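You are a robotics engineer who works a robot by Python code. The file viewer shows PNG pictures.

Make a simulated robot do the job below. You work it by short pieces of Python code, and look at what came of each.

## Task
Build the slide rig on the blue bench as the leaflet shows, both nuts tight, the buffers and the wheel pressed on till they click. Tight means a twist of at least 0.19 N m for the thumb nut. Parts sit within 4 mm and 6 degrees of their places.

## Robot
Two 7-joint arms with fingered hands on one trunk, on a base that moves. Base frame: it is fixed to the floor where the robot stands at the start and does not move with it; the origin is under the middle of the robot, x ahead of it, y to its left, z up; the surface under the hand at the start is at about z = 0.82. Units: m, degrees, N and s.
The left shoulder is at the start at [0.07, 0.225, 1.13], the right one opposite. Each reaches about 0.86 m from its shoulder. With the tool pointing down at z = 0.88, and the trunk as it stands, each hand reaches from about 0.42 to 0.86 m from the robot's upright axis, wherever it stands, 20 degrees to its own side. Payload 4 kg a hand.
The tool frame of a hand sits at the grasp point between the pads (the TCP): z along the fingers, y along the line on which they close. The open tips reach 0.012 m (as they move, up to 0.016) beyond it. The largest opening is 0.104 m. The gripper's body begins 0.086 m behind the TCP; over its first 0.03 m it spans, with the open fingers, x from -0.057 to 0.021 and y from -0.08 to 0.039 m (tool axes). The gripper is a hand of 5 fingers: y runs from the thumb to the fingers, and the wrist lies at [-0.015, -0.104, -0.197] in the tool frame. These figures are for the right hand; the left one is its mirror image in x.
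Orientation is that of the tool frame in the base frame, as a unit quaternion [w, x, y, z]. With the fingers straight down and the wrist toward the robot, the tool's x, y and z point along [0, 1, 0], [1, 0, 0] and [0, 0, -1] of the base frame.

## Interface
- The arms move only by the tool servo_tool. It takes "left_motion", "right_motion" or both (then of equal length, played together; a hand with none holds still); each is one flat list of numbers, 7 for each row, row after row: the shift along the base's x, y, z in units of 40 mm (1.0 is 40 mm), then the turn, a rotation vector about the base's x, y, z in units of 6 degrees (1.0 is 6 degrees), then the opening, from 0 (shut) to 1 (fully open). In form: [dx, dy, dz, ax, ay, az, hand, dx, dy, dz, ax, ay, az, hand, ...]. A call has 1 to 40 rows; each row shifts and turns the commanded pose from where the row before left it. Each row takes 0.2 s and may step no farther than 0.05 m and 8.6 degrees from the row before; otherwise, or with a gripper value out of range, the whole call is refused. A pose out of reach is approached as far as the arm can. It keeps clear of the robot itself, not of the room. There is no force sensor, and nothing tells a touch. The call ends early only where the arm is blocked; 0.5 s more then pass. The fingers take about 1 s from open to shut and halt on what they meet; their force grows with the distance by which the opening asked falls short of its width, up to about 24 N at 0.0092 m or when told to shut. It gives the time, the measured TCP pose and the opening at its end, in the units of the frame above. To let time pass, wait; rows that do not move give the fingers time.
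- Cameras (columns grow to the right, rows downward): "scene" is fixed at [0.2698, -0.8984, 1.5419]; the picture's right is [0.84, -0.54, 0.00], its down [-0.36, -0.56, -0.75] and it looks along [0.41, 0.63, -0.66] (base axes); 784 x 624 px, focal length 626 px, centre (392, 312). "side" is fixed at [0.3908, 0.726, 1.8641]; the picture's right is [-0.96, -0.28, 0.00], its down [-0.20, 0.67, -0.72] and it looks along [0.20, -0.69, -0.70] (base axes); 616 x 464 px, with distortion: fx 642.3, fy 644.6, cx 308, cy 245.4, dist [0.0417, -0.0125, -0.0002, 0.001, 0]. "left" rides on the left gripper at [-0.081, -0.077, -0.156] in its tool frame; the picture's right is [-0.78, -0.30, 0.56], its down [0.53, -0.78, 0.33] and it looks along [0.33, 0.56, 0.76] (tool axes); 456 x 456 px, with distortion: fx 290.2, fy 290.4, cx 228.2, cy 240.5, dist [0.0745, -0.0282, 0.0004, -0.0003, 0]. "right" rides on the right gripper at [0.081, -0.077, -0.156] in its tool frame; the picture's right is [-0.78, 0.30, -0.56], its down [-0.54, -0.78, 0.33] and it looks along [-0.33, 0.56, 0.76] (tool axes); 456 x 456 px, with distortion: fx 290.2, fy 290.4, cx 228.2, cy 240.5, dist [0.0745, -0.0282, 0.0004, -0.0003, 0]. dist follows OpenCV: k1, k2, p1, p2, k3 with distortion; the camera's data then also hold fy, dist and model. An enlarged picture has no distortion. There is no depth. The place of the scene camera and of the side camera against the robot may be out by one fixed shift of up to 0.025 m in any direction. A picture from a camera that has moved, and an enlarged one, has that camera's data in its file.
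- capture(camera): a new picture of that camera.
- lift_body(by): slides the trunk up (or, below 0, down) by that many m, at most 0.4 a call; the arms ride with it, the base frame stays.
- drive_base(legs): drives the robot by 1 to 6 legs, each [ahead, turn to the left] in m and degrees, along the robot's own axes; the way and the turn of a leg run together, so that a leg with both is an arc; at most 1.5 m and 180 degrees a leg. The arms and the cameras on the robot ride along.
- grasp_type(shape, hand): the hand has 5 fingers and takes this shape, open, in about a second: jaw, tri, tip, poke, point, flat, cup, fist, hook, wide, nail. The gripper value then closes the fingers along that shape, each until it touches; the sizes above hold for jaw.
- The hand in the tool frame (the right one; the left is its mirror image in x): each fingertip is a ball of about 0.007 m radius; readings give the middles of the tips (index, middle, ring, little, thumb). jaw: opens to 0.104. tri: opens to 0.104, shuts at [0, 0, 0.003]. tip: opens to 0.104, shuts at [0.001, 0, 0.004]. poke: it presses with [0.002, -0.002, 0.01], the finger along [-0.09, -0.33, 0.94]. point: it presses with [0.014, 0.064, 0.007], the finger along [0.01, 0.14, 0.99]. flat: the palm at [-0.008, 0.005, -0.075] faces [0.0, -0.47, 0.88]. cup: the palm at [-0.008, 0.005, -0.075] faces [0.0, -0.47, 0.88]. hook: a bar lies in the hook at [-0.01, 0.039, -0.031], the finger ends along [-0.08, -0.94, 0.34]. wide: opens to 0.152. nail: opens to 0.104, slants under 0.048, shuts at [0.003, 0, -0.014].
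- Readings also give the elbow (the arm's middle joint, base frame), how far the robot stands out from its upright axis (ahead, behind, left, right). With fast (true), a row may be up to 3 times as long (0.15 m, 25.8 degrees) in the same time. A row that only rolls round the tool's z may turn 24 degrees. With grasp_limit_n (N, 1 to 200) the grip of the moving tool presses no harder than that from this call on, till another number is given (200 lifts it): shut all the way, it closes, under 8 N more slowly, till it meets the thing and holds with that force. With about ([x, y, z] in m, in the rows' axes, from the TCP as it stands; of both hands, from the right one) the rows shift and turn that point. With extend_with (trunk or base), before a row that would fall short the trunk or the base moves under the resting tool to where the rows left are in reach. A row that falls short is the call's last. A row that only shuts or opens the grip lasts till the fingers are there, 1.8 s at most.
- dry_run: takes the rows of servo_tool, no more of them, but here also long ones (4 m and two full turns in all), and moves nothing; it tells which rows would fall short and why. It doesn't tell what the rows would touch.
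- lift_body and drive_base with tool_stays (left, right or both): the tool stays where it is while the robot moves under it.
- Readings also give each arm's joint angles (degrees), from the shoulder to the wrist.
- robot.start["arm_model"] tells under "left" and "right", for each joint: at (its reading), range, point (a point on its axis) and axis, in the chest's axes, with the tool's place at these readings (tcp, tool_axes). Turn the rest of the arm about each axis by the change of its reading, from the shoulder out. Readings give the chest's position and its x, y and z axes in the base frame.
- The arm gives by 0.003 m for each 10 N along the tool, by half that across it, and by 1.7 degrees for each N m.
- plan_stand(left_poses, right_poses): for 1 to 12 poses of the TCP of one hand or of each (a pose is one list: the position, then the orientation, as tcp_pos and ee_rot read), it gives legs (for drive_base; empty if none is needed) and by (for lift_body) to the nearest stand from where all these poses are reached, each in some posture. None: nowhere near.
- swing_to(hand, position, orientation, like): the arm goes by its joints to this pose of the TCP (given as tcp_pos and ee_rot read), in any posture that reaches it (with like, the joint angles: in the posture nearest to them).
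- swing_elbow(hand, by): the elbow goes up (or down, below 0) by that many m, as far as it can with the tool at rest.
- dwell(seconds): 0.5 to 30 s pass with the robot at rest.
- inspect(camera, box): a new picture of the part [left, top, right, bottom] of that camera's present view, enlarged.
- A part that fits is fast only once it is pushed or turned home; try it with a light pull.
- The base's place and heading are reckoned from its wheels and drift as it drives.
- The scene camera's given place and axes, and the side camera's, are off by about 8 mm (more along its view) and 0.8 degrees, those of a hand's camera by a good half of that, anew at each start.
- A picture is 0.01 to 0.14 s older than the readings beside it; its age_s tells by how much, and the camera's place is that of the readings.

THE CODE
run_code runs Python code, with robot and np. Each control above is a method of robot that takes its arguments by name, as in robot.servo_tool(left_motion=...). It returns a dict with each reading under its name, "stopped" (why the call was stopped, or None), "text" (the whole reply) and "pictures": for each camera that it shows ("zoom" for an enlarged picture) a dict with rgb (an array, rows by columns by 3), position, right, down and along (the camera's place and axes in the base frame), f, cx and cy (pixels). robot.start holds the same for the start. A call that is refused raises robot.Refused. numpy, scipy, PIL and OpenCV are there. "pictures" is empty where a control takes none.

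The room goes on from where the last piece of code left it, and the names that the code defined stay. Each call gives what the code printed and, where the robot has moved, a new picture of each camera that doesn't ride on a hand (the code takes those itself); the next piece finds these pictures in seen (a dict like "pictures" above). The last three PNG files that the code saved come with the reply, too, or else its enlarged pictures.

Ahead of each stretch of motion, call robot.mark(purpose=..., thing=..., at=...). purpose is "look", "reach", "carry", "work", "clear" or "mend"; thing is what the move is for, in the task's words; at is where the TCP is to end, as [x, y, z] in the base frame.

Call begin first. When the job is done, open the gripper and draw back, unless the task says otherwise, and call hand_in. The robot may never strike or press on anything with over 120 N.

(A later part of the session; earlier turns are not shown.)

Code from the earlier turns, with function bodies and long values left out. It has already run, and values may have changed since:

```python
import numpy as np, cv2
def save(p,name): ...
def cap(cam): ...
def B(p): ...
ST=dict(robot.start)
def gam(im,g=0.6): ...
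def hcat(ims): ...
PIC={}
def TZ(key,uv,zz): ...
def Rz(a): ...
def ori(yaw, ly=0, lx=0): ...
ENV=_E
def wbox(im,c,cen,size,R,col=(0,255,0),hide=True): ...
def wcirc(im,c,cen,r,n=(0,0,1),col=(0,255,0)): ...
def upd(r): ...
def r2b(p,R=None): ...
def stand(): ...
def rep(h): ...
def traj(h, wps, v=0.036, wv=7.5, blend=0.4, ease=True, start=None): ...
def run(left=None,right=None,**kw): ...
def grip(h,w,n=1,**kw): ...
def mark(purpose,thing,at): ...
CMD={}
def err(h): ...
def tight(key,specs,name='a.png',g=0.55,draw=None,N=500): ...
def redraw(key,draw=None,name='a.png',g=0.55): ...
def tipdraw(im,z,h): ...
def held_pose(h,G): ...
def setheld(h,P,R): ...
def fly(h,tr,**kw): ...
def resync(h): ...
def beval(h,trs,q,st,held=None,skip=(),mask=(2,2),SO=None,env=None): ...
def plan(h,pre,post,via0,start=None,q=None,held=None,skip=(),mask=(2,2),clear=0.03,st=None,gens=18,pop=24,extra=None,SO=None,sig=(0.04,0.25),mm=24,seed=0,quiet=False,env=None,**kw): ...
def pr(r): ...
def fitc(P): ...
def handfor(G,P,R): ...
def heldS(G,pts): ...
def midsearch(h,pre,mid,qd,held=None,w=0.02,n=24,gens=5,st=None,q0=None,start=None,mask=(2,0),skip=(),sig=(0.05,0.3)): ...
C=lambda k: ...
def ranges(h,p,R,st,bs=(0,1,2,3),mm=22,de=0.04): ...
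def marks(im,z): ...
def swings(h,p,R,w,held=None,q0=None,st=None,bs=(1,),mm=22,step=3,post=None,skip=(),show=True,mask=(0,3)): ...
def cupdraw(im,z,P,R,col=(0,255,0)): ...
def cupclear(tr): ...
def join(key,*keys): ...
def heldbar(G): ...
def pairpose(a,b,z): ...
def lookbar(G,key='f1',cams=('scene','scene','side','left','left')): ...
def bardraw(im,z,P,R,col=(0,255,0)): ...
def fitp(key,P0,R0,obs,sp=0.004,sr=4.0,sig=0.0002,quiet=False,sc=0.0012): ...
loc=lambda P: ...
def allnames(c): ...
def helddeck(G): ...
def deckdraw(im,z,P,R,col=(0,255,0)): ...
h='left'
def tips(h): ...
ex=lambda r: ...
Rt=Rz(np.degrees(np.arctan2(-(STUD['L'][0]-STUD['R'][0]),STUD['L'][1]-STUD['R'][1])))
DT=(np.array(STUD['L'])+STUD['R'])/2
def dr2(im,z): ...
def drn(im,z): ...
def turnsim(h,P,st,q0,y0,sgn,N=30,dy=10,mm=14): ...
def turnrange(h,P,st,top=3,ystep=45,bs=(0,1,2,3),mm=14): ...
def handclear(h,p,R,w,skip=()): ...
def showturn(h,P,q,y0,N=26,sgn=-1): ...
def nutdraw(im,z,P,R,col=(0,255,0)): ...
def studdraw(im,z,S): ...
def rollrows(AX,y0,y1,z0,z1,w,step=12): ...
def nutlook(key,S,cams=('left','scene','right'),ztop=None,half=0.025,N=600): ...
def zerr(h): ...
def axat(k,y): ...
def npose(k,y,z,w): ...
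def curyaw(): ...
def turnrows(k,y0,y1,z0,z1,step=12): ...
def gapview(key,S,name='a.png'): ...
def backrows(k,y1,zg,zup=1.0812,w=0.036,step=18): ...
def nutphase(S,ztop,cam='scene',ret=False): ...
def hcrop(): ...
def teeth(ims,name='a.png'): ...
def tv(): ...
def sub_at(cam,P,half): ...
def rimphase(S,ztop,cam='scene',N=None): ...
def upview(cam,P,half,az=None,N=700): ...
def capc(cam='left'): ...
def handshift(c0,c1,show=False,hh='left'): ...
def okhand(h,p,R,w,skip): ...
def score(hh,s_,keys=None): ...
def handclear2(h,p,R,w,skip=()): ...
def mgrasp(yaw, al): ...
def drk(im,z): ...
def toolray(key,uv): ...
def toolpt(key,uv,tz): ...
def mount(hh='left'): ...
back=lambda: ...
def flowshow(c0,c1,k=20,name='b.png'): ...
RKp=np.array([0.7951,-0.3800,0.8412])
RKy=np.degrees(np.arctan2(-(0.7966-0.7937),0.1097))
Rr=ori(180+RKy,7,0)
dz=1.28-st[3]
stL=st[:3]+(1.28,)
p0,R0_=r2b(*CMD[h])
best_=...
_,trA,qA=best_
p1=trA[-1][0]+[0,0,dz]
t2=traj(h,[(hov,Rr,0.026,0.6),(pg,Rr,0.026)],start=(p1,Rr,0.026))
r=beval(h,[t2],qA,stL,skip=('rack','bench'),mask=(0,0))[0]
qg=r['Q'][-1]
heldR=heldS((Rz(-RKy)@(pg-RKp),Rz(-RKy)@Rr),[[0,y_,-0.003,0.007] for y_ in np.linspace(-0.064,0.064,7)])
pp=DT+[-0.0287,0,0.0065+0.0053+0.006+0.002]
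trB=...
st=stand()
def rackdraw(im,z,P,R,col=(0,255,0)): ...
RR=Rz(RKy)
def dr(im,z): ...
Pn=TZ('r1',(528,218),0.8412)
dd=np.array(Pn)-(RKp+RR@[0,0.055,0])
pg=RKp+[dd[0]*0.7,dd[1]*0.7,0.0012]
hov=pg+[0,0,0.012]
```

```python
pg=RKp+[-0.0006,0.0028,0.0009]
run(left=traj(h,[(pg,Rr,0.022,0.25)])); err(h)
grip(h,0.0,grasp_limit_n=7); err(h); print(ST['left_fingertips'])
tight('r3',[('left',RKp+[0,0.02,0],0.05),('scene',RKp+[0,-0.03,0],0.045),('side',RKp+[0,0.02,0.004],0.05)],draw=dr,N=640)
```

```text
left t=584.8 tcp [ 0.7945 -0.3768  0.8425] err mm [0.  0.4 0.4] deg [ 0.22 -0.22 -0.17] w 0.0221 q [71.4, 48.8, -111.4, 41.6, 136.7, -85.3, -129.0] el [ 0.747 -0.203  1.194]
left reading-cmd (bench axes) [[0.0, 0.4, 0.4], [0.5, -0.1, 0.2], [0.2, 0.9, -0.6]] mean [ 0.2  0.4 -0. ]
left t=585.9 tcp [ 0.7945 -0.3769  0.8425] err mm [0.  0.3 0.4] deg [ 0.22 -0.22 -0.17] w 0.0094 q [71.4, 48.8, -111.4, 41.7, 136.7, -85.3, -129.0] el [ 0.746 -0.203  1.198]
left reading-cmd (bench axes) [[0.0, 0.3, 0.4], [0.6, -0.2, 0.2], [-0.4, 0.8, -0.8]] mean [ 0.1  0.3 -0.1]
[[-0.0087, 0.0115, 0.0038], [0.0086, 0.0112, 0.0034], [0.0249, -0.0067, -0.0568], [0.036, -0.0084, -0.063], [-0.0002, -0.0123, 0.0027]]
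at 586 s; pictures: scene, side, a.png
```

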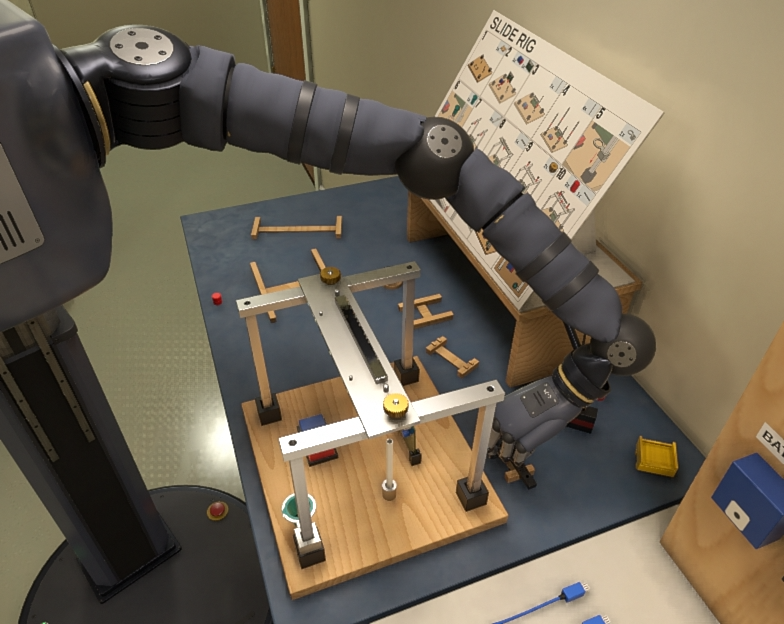

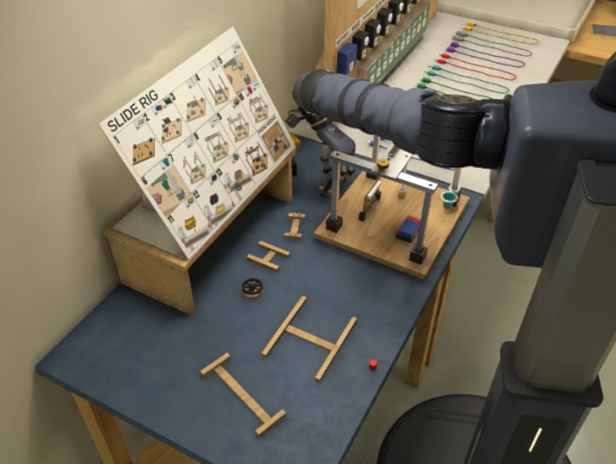

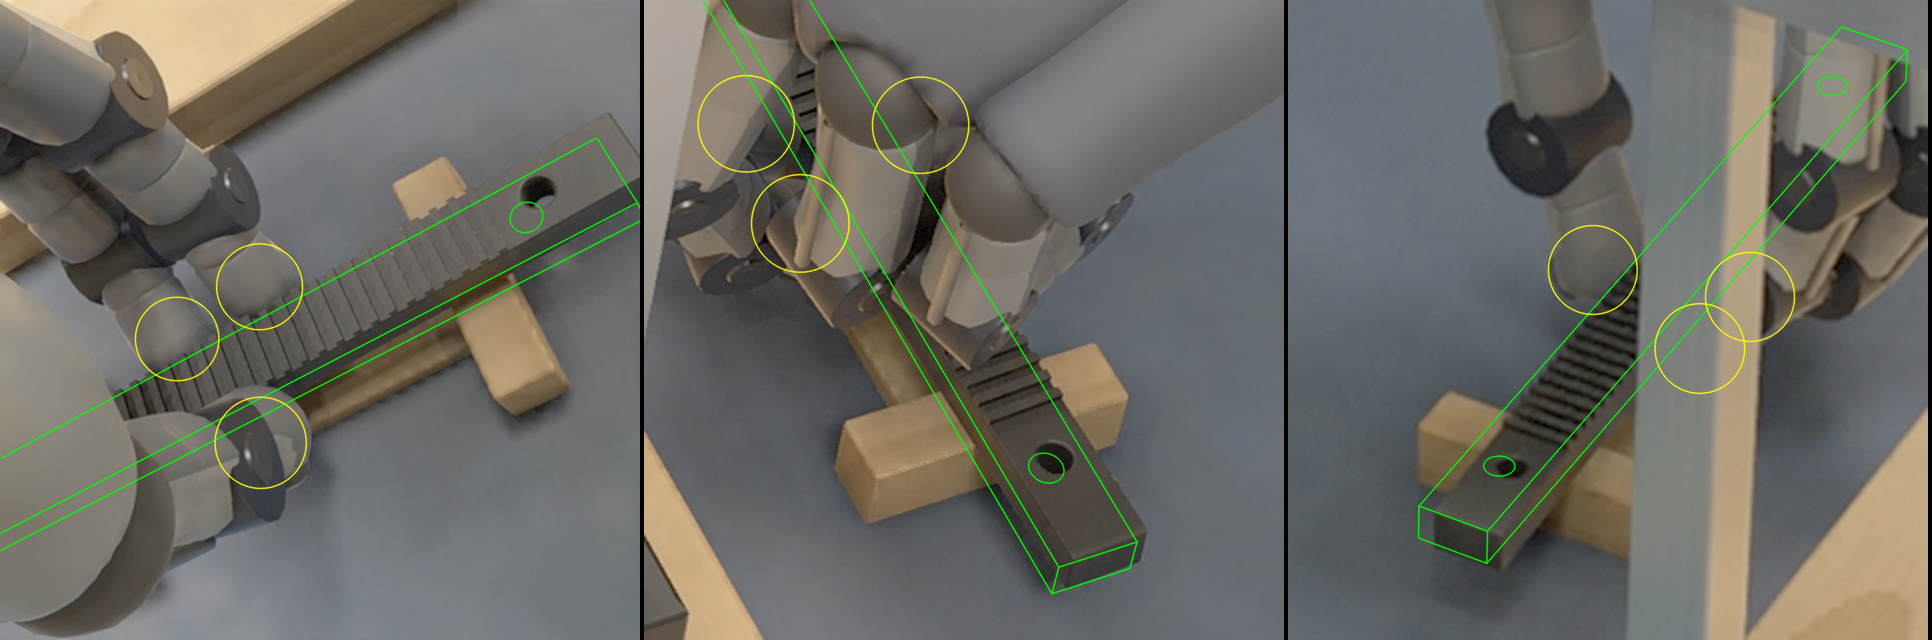

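```python
obs=[('p',[0,-0.055,0],(1054,458)),('p',[0,0.055,0],(1511,467),(538,191)),('p',[0.006,0.0695,0],(1435,513)),('p',[-0.006,0.0695,0],(1502,537)),('p',[-0.006,-0.0695,0],(1070,560)),('p',[0.006,-0.0695,0],(1145,533))]
Pr,Rr_=fitp('r3',RKp,RR,obs,sp=0.002,sr=2,sc=0.003)
G=setheld(h,Pr,Rr_); ENV.pop('rack'); heldR=heldS(G,[[0,y_,-0.003,0.007] for y_ in np.linspace(-0.064,0.064,7)])
p0,R0_=r2b(*CMD[h]); cA=cap('left'); t0=hcrop()
RKT2=DT+Rt@[-0.0287,0,0]+[0.0005,0,0.0005+0.0064]   # rack top when seated
pp,Rp=handfor(G,RKT2+[0,0,0.0053+0.006],Rt)
mark('carry','rack',handfor(G,RKT2,Rt)[0])
run(left=traj(h,[(p0+[0,0,0.04],R0_,0.0,0.5)])); print(ST['left_fingertips']); t1=hcrop(); cB=cap('left')
trB,qB=plan(h,[],[(pp+[0,0,0.02],Rp,0.0),(pp,Rp,0.0,0.5)],[([0.78,-0.38,1.07],R0_),([0.68,-0.35,1.12],Rp)],held=heldR,mask=(1,3),gens=30,mm=22,clear=0.025)
print(np.array([t[0] for t in trB]).round(3)[::2].tolist())
save(hcat([cv2.resize(gam(c['rgb'][180:380,170:400],0.55),None,fx=3.5,fy=3.5,interpolation=cv2.INTER_CUBIC) for c in (cA,cB)]),'a.png')
```

```text
fit [ 0.7944 -0.3802  0.842 ] d mm [-0.7 -0.2  0.8] deg [-0.9  0.3  1.5] sd [0.2 0.6 0.3] [0.8 1.2 0.4] cams [ 0.5 -3.6 -0.2  0.   0.   0. ] 
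  res [ 0.3 -0.2 -0.  -0.3 -0.2  0.1  0.   0.  -0.   0.1  0.2 -0.2  0.2  0.   0.1 -0.2  0.  -0.1 -0.1  0.2  0.1]
left t=586.9 tcp [ 0.794  -0.3777  0.8816] err mm [-0.5 -0.5 -0.5] deg [ 0.21 -0.21 -0.24] w 0.0095 q [78.7, 53.5, -114.5, 50.4, 136.2, -85.7, -124.6] el [ 0.757 -0.185  1.225]
[[-0.0087, 0.0115, 0.0038], [0.0086, 0.0112, 0.0034], [0.0249, -0.0058, -0.0645], [0.0357, -0.0073, -0.0689], [-0.0013, -0.0123, 0.0034]]
left plan cost 38 {'m': 29, 'mend': 34, 'hand': 25, 'arm': 56, 'body': 80, 'other': 1000, 'travel': 202, 'jump': 7, 'n': 15, 'e': 0} qend [ 109.   74. -112.  117.  130.  -79.  -73.]
[[0.795, -0.378, 0.887], [0.806, -0.391, 0.944], [0.812, -0.403, 1.011], [0.766, -0.399, 1.061], [0.712, -0.392, 1.107], [0.653, -0.366, 1.113], [0.593, -0.332, 1.098], [0.577, -0.322, 1.077]]
at 587 s; pictures: scene, side, a.png
```

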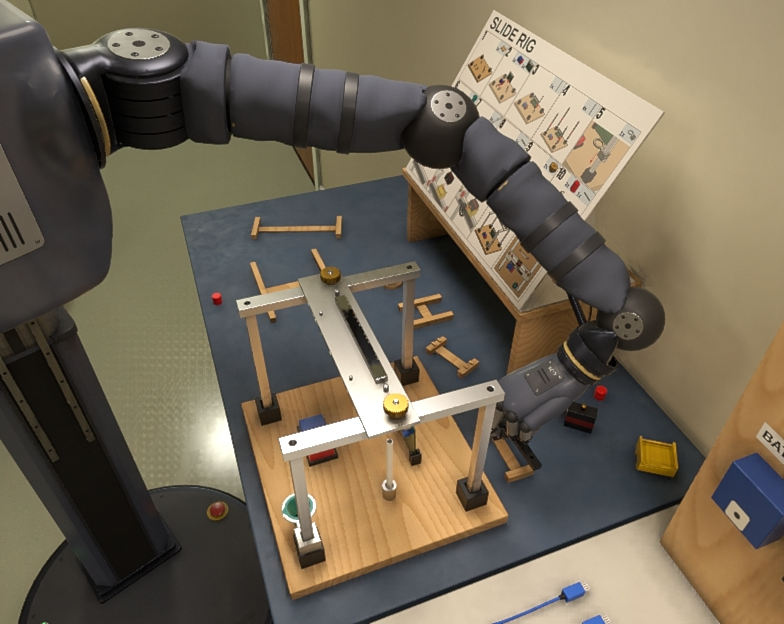

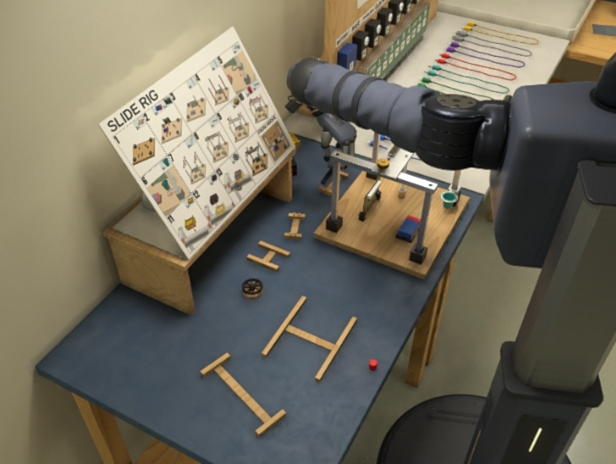

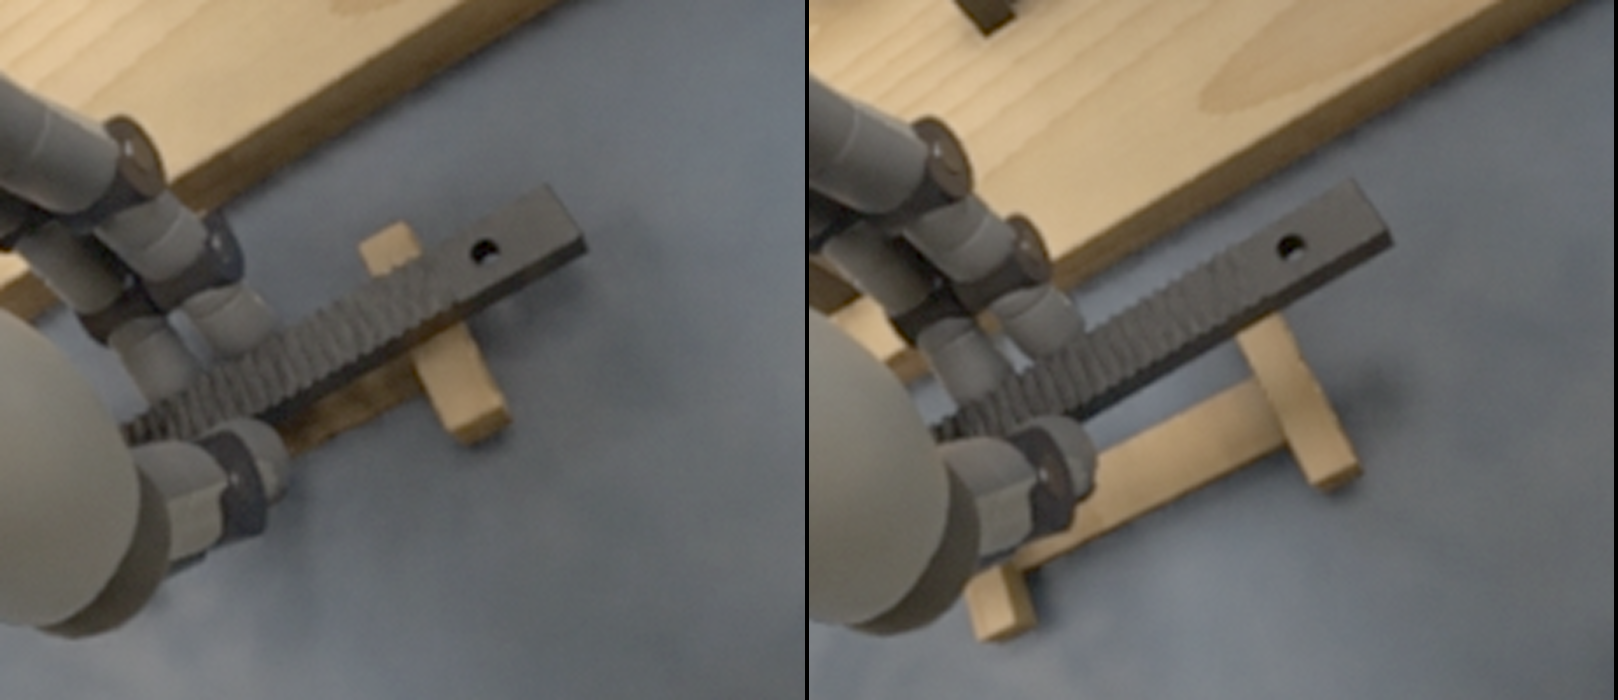

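```python
fly(h,trB,held=heldR,mask=(1,3)); print(ST['left_fingertips'])
Ph,Rh=held_pose(h,G)
def dr(im,z): rackdraw(im,z,Ph,Rh); deckdraw(im,z,DT,Rt,(255,0,0))
tight('r4',[('left',Ph+[0,0.05,-0.006],0.03),('scene',Ph+[0,-0.055,-0.008],0.028),('scene',Ph+[0,0.055,-0.008],0.028),('side',Ph+[0,0.055,-0.008],0.028)],draw=dr,N=490)
try: save(hcat([upview('right',Ph+[0,y_,-0.008],0.03,N=640) for y_ in (0.055,0,-0.055)]),'b.png')
except Exception as e: print(e)
```

```text
left t=590.3 tcp [ 0.5771 -0.3222  1.0764] err mm [ 0.6  0.2 -0.6] deg [-0.05 -0.09 -0.  ] w 0.0098 q [107.8, 73.4, -111.4, 117.2, 129.9, -78.9, -72.3] el [ 0.78  -0.073  1.304]
left reading-cmd [-0.3  0.2 -0.4] [-0.05 -0.08 -0.  ]
[[-0.0092, 0.0107, 0.0028], [0.008, 0.0107, 0.0043], [0.0253, -0.0038, -0.0661], [0.037, -0.0053, -0.0721], [0.0001, -0.012, 0.0031]]
elev -0.5 px/mm 10.666666666666666
elev -0.5 px/mm 10.666666666666666
elev -0.5 px/mm 10.666666666666666
at 590 s; pictures: scene, side, a.png, b.png
```

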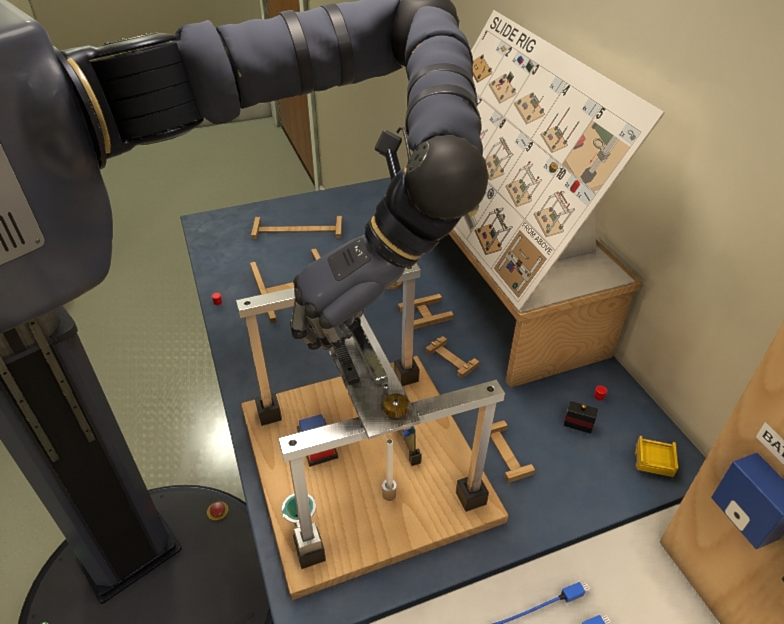

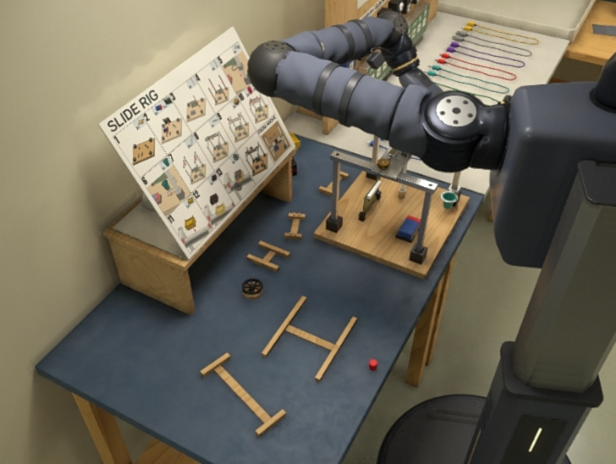

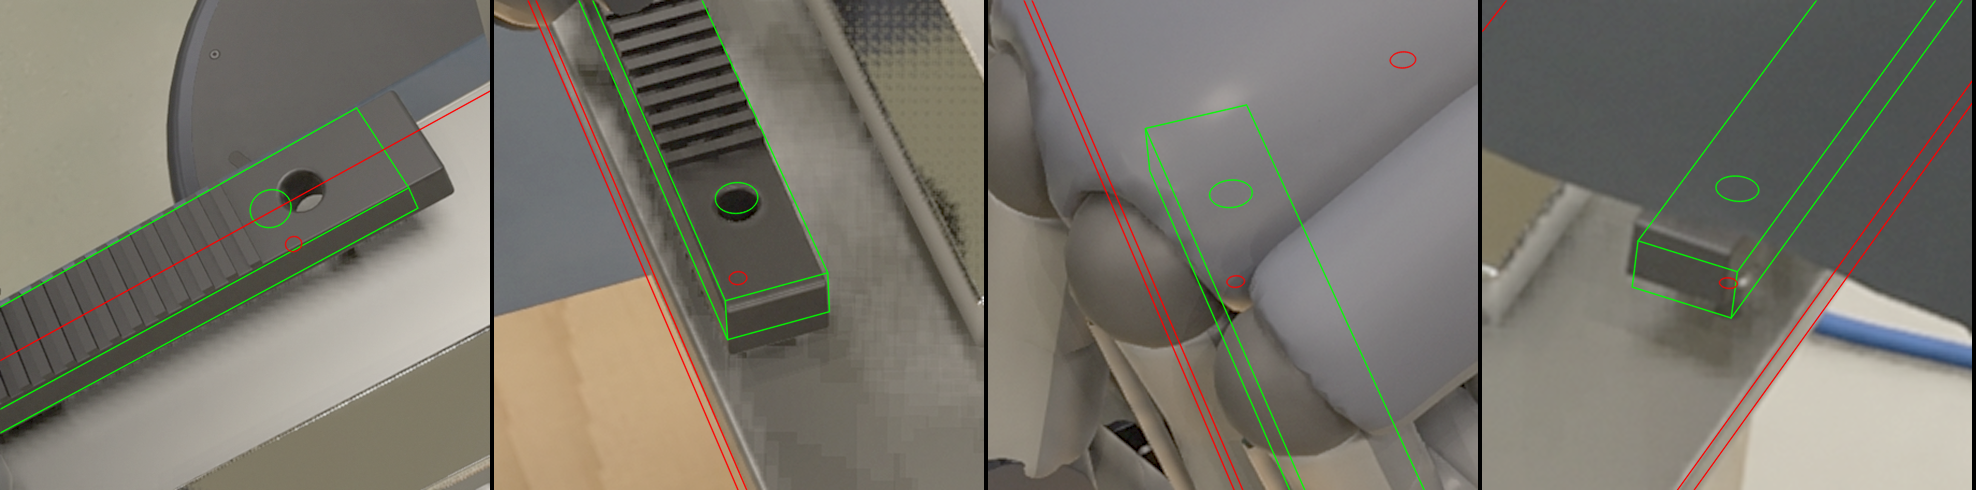

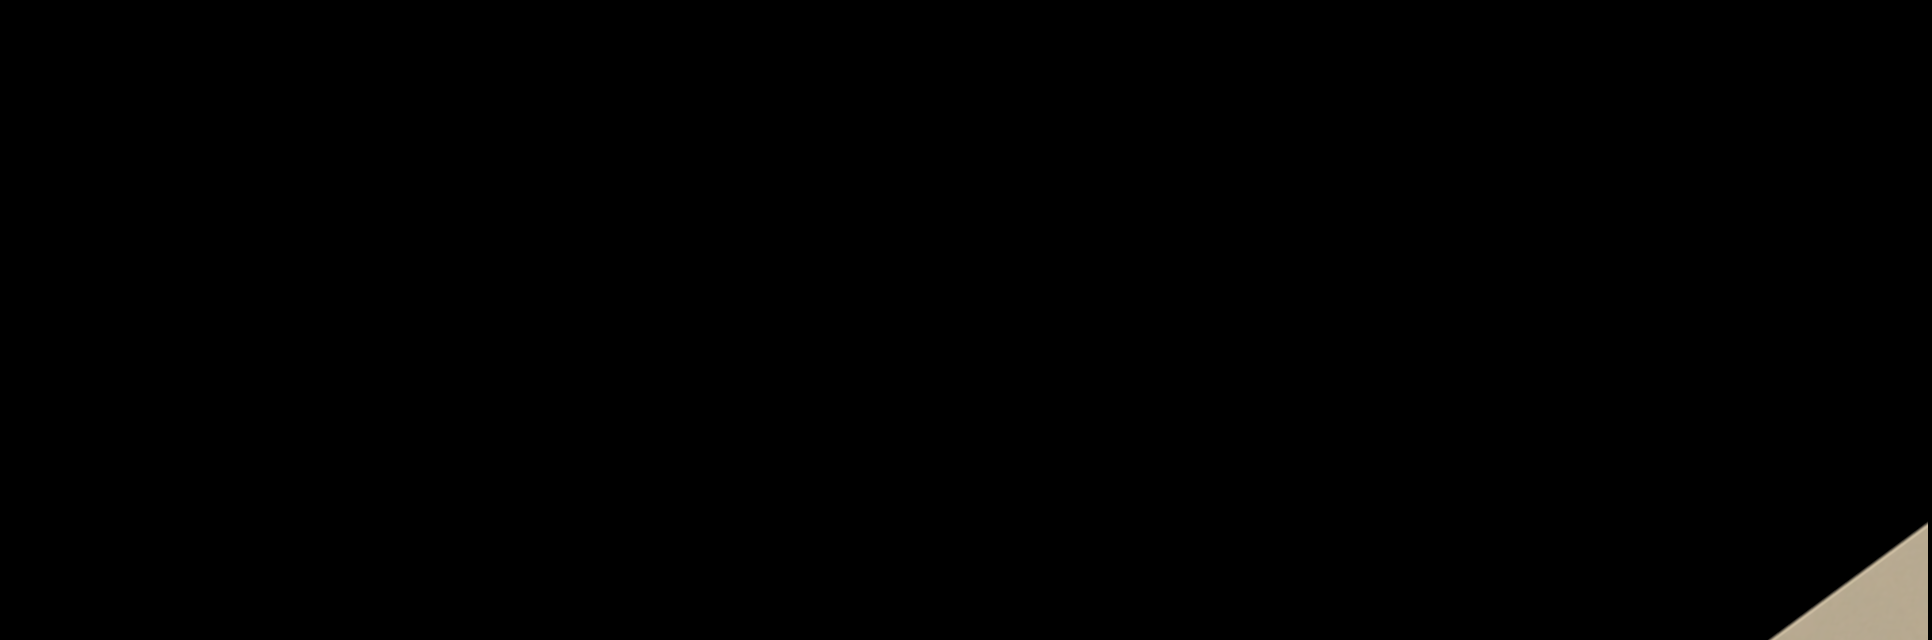

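```python
tight('r5',[('left',DT+[-0.01,0.09,0.005],0.04),('scene',DT+[-0.01,-0.098,0.005],0.04),('side',DT+[-0.012,0.092,0.005],0.04)],draw=None,N=650)
redraw('r4',None,'b.png')
```

```text
at 590 s; pictures: a.png, b.png
```

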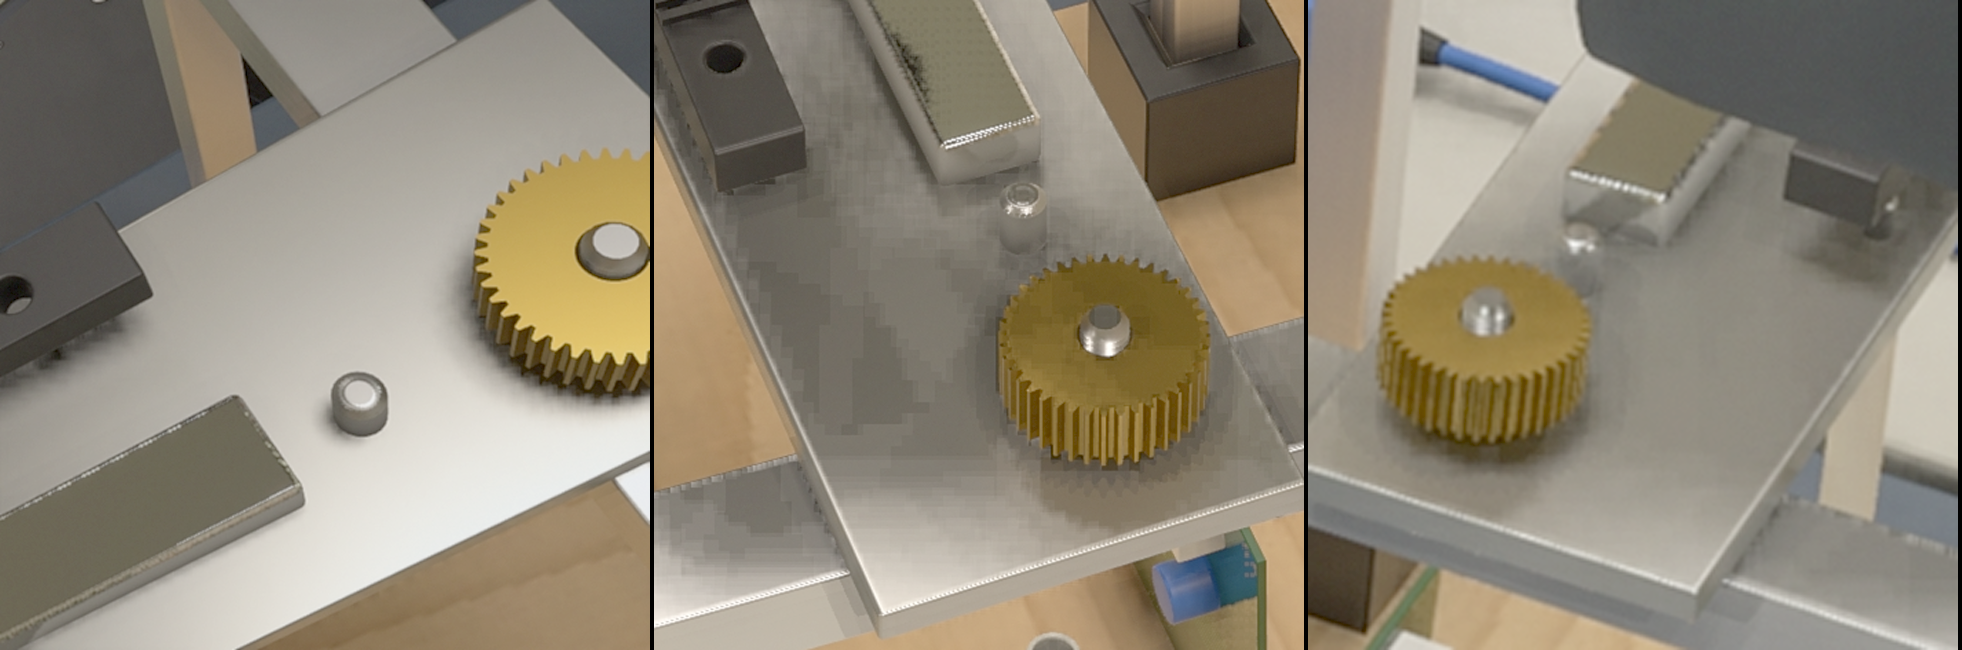

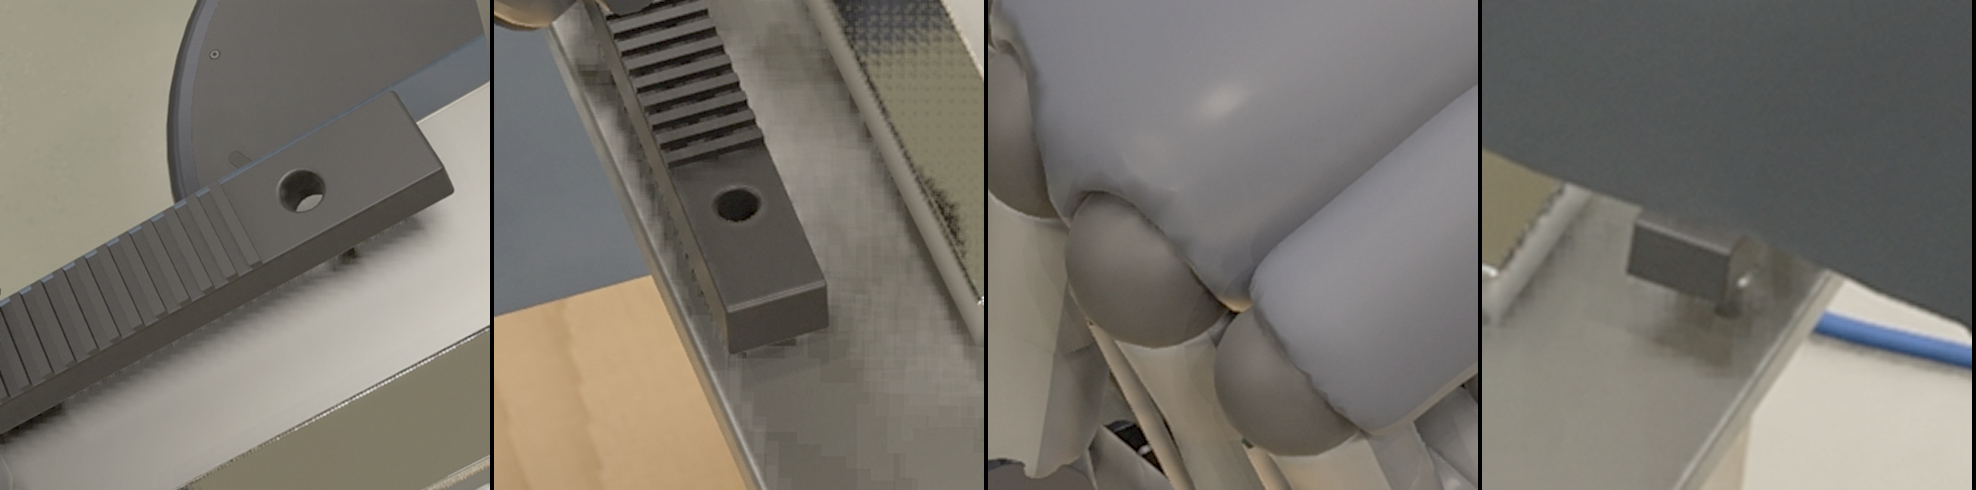

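```python
join('r45','r5','r4'); off=PIC['r45'][3][1]; print([x for z,x in PIC['r45']])
o=lambda uv:(uv[0]+off,uv[1])
obsD=[('p',[0,0.083,0.008],(359,393),(1579,232)),('p',[-0.0365,0.1313,0],(543,1),(1698,594)),('p',[0,-0.083,0.008],(1022,194)),('p',[-0.0365,-0.1313,0],(882,617)),('p',[0.0176,-0.1313,0],(1301,484)),
      ('l',[-0.0365,-0.1,0],[-0.0365,0.1,0],(200,186),(400,77),o((556,30)),o((690,340)),o((1790,345)))]
PD,RD2=fitp('r45',DT+[0,0,0.0005],Rt,obsD,sp=0.003,sr=0.6,sc=0.003)
K=lambda p: PD+RD2@np.array(p)
obsR=[('p',[0,0.055,0],o((301,190))),('p',[-0.006,0.0695,0],o((394,91))),('p',[0.006,0.0695,0],o((445,167)),o((1633,225))),('p',[0.006,0.0695,-0.0064],o((454,190)),o((1627,272))),('p',[-0.006,0.0695,0],o((1731,252))),
      ('p',[0,-0.055,0],o((737,204)),(726,58)),('p',[-0.006,-0.0695,0],o((727,310))),('p',[0.006,-0.0695,0],o((823,284))),('p',[-0.006,-0.0695,-0.0064],o((731,352))),('p',[0.006,-0.0695,-0.0064],o((828,327))),
      ('l',[0.006,-0.06,-0.0064],[0.006,0.06,-0.0064],o((10,430)),o((250,298))),
      ('k',K([0,0.083,0.008]),(359,393)),('k',K([-0.0365,0.1313,0]),(543,1))]
Pr,Rr_=fitp('r45',Ph,Rh,obsR,sp=0.003,sr=2,sc=0.003)
for y_ in (0.055,-0.055): print(y_,(Pr+Rr_@[0,y_,-0.0064]-K([-0.0287,y_,0.0053])).round(4))
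print('left pin seen earlier vs model', TZ('r0',(1722,187),1.0644), K([-0.0287,0.055,0.0053]))
def dr(im,z): rackdraw(im,z,Pr,Rr_); deckdraw(im,z,PD,RD2,(255,0,0))
redraw('r4',dr,'b.png')
```

```text
[0, 654, 1308, 1962, 2456, 2950, 3444]
fit [ 0.605  -0.3264  1.0596] d mm [ 0.4 -0.9  0.5] deg [-0.3 -0.7  0.5] sd [0.1 0.5 0.2] [0.2 0.3 0.1] cams [-0.3 -5.1 -0.9  0.   0.   0. ] 
  res [-0.1  0.1  0.  -0.1 -0.3  0.3  0.  -0.4 -0.2  0.   0.1 -0.1  0.4 -0.2 -0.  -0.2 -0.2 -0.2 -0.2  0.3  0.1 -0.3  0.   0.4 -0.1 -0.7]
fit [ 0.5767 -0.326   1.0769] d mm [ 0.4 -0.7  0.2] deg [ 1.1  0.7 -0.5] sd [0.1 0.2 0.1] [0.1 0.7 0.1] cams [-0.4 -5.  -1.   0.   0.   0. ] 
  res [-0.2  0.3  0.1  0.  -0.4 -0.   0.1  0.3 -0.   0.1  0.   0.  -0.1  0.   0.   0.1  0.   0.  -0.2 -0.2  0.1  0.3 -0.   0.1  0.2 -0.2 -0.1  0.1 -0.2 -0.1  0.2  0.4  0.4 -0.4 -0.2 -0.3 -0.4  0.2  0.1
  0.1 -0.2  0.   0.2  0.   0.1 -0.4 -0.2]
0.055 [0.0014 0.0006 0.0073]
-0.055 [-0.0006  0.0007  0.0046]
left pin seen earlier vs model [ 0.5759 -0.2702  1.0644] [ 0.5759 -0.2716  1.0642]
at 590 s; pictures: b.png
```

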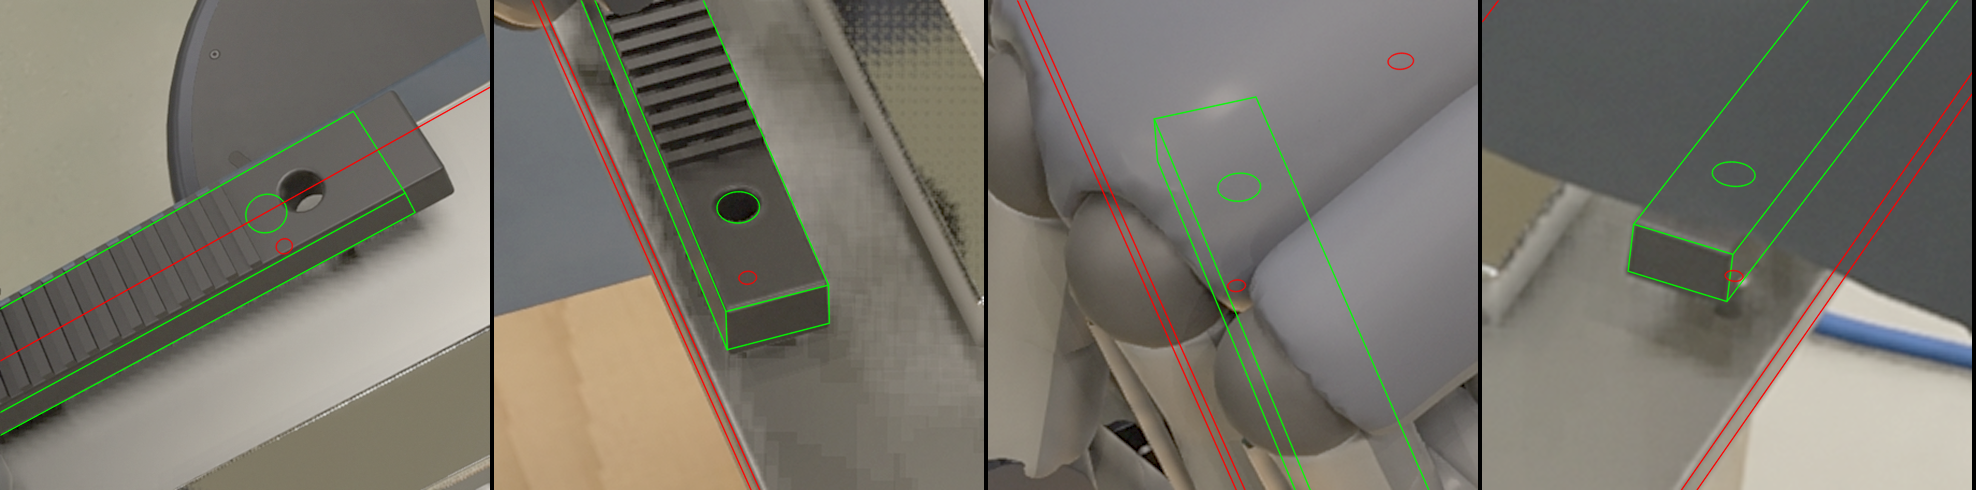

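```python
G=setheld(h,Pr,Rr_)
yD=np.degrees(np.arctan2(-RD2[0,1],RD2[1,1])); RDl=Rz(yD); print(yD)
Ptar=(K([-0.0287,0.055,0.0053])+K([-0.0287,-0.055,0.0053]))/2+[0,0,0.0064]   # rack top with its underside at the pin tips
a=handfor(G,Ptar+[0,0,0.0012],RDl)
run(left=traj(h,[(a[0],a[1],0.0,0.08)],ease=False)); err(h); print(ST['left_fingertips'])
Ph,Rh=held_pose(h,G)
def dr(im,z): rackdraw(im,z,Ph,Rh); deckdraw(im,z,PD,RD2,(255,0,0))
tight('r6',[('left',Ph+[0,0.07,-0.006],0.035),('scene',Ph+[0.01,-0.07,-0.006],0.035),('side',Ph+[0.01,0.075,-0.006],0.035)],draw=dr,N=650)
```

```text
0.3569310974185688
left t=591.1 tcp [ 0.5752 -0.3216  1.072 ] err mm [-0.6  1.3  0. ] deg [ 0.12  0.14 -0.06] w 0.0098 q [107.5, 74.2, -111.4, 118.2, 128.6, -77.3, -71.8] el [ 0.778 -0.071  1.302]
left reading-cmd (bench axes) [[-0.6, 1.3, 0.0], [1.4, 0.9, -0.5], [-1.2, -0.5, 0.4]] mean [-0.1  0.6 -0. ]
[[-0.0092, 0.0107, 0.0028], [0.008, 0.0107, 0.0043], [0.0253, -0.0038, -0.0661], [0.037, -0.0053, -0.0721], [0.0001, -0.012, 0.0031]]
at 591 s; pictures: scene, side, a.png
```

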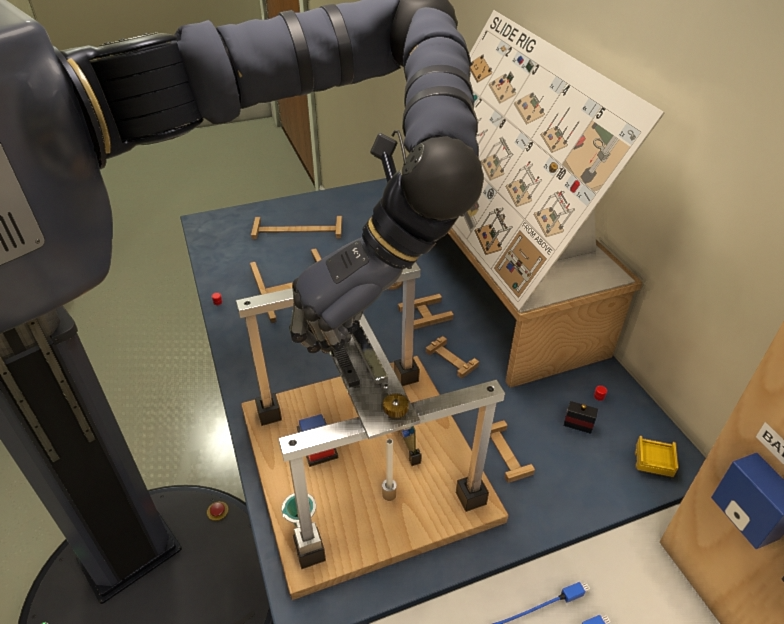

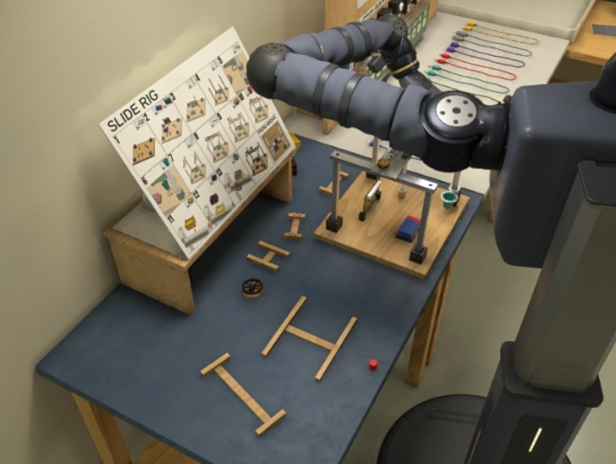

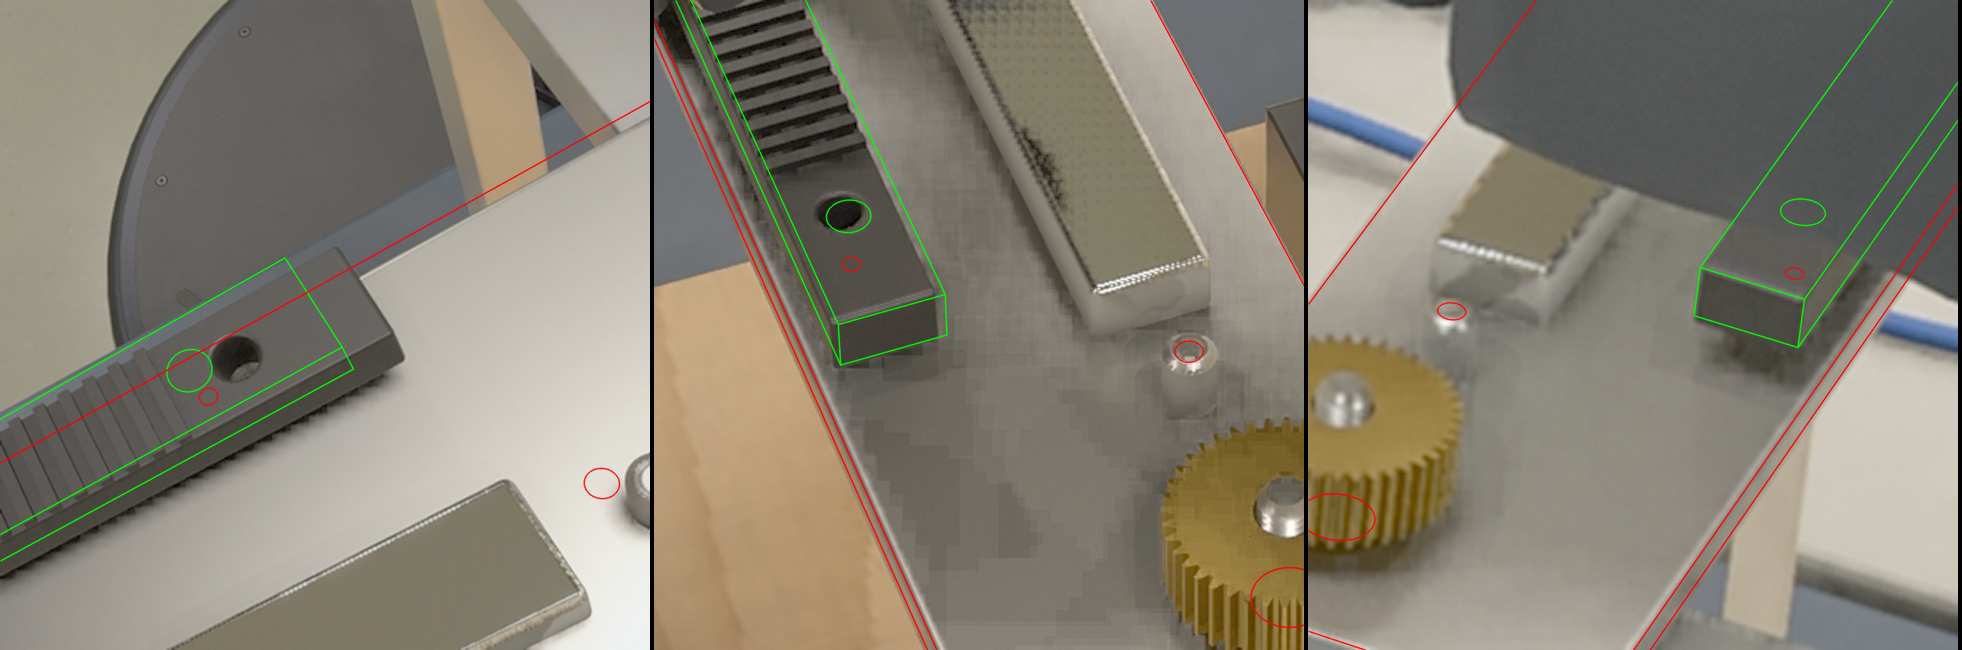

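```python
Rt2=Rz(yD+0.36); Pt2=Ptar+[0.00035,-0.0001,0]
a=handfor(G,Pt2+[0,0,0.001],Rt2); b=handfor(G,Pt2+[0,0,-0.0008],Rt2); c=handfor(G,Pt2+[0,0,-0.0026],Rt2)
run(left=[(a[0],a[1],0.0),(b[0],b[1],0.0),(c[0],c[1],0.0)]); err(h); print(ST['left_fingertips'])
Ph,Rh=held_pose(h,G)
tight('r7',[('left',Ph+[0,0.07,-0.006],0.035),('scene',Ph+[0.01,-0.07,-0.006],0.035),('side',Ph+[0.01,0.075,-0.006],0.035)],draw=dr,N=650)
```

```text
left t=592.1 tcp [ 0.5767 -0.3238  1.069 ] err mm [ 0.5 -0.8  0.8] deg [0.04 0.02 0.07] w 0.0089 q [107.0, 74.3, -111.5, 118.1, 128.2, -76.7, -71.7] el [ 0.775 -0.07   1.302]
left reading-cmd (bench axes) [[0.5, -0.8, 0.8], [-1.1, -0.6, 1.0], [-0.2, 0.0, 1.6]] mean [-0.2 -0.5  1.1]
[[-0.009, 0.0123, 0.0048], [0.0088, 0.0121, 0.0042], [0.0253, -0.0038, -0.0661], [0.037, -0.0053, -0.0721], [-0.0014, -0.0107, 0.0037]]
at 592 s; pictures: scene, side, a.png
```

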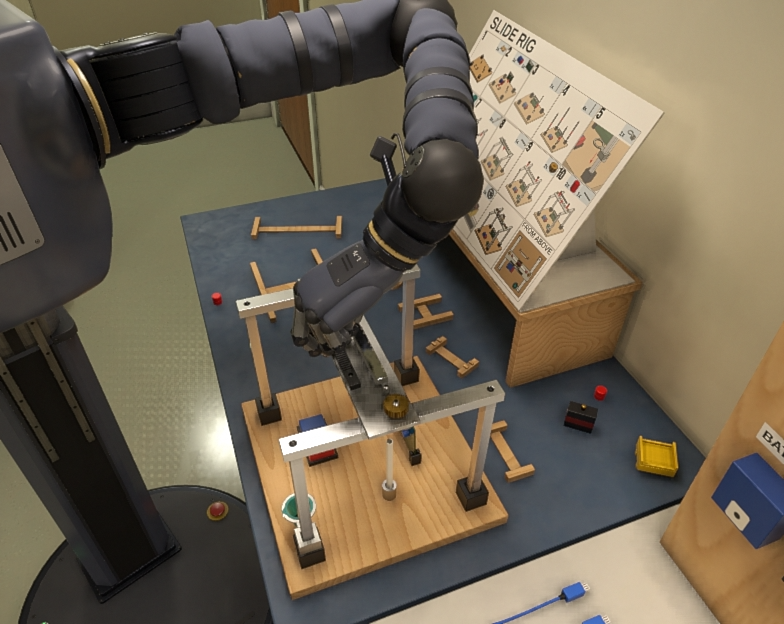

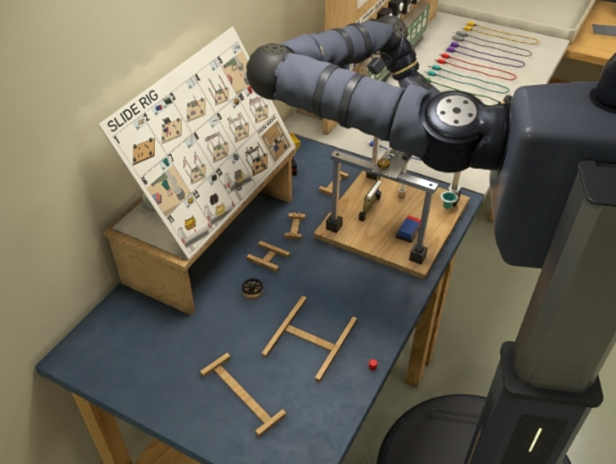

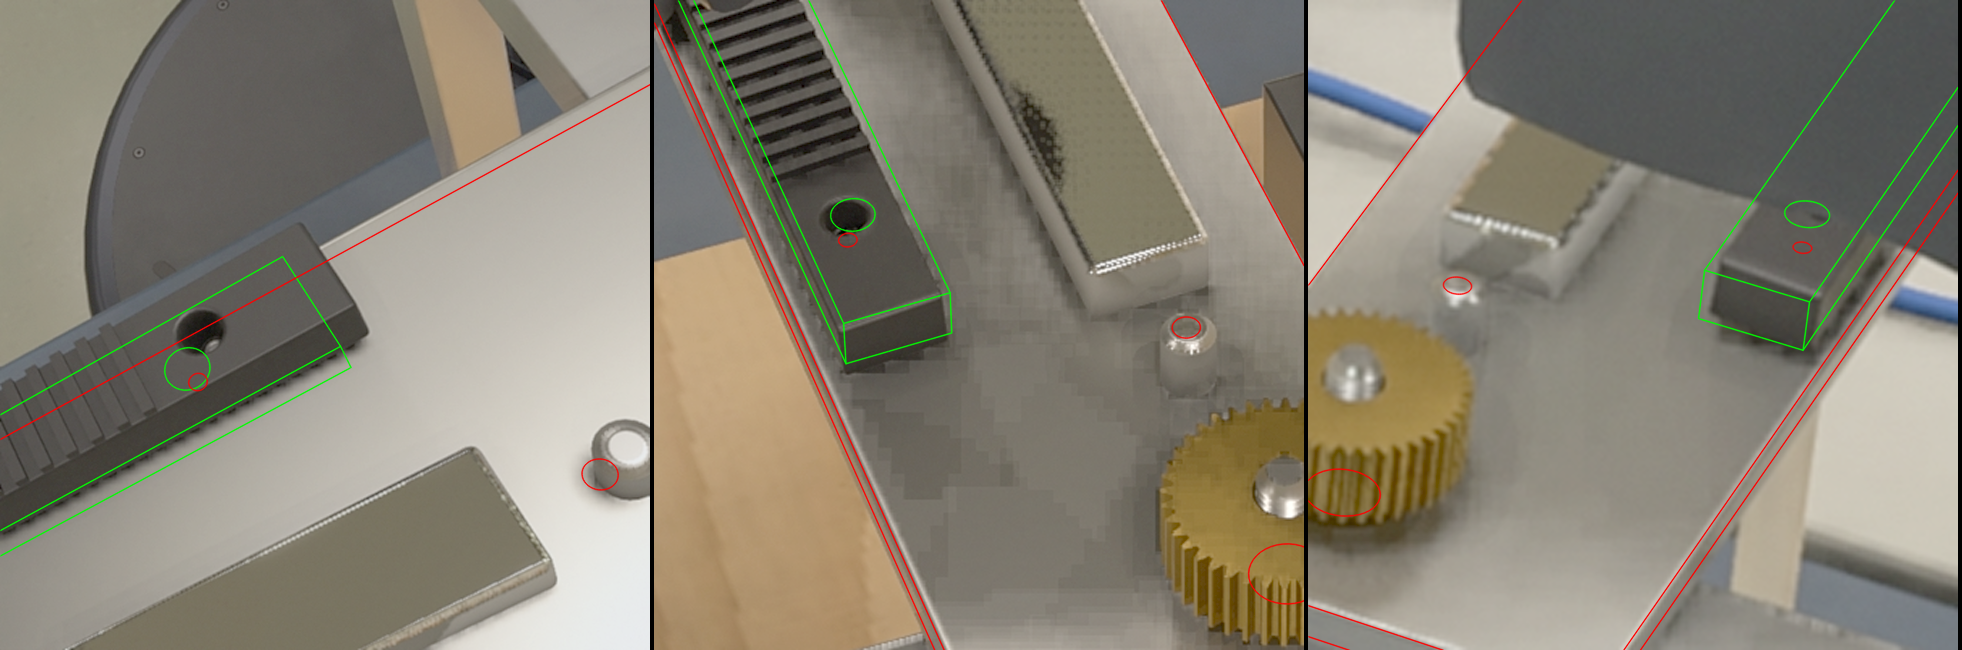

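```python
mark('clear','rack',c[0])
grip(h,0.015); err(h); print(ST['left_fingertips'])
Ph,Rh=Ptar-[0,0,0.0053],RDl
tight('r8',[('left',Ph+[0,0.07,-0.002],0.035),('scene',Ph+[0.01,-0.07,-0.002],0.035),('side',Ph+[0.01,0.075,-0.002],0.035)],draw=dr,N=650)
```

```text
left t=593.2 tcp [ 0.5766 -0.3238  1.0687] err mm [ 0.4 -0.9  0.5] deg [0.04 0.02 0.07] w 0.0146 q [107.0, 74.2, -111.5, 118.2, 128.2, -76.7, -71.7] el [ 0.775 -0.07   1.302]
left reading-cmd (bench axes) [[0.4, -0.9, 0.5], [-1.2, -0.7, 0.7], [-0.8, 0.1, 1.5]] mean [-0.5 -0.5  0.9]
[[-0.0093, 0.014, 0.0043], [0.0084, 0.0137, 0.0043], [0.0253, -0.0038, -0.0661], [0.037, -0.0053, -0.0721], [0.0006, -0.0135, 0.002]]
at 593 s; pictures: scene, side, a.png
```

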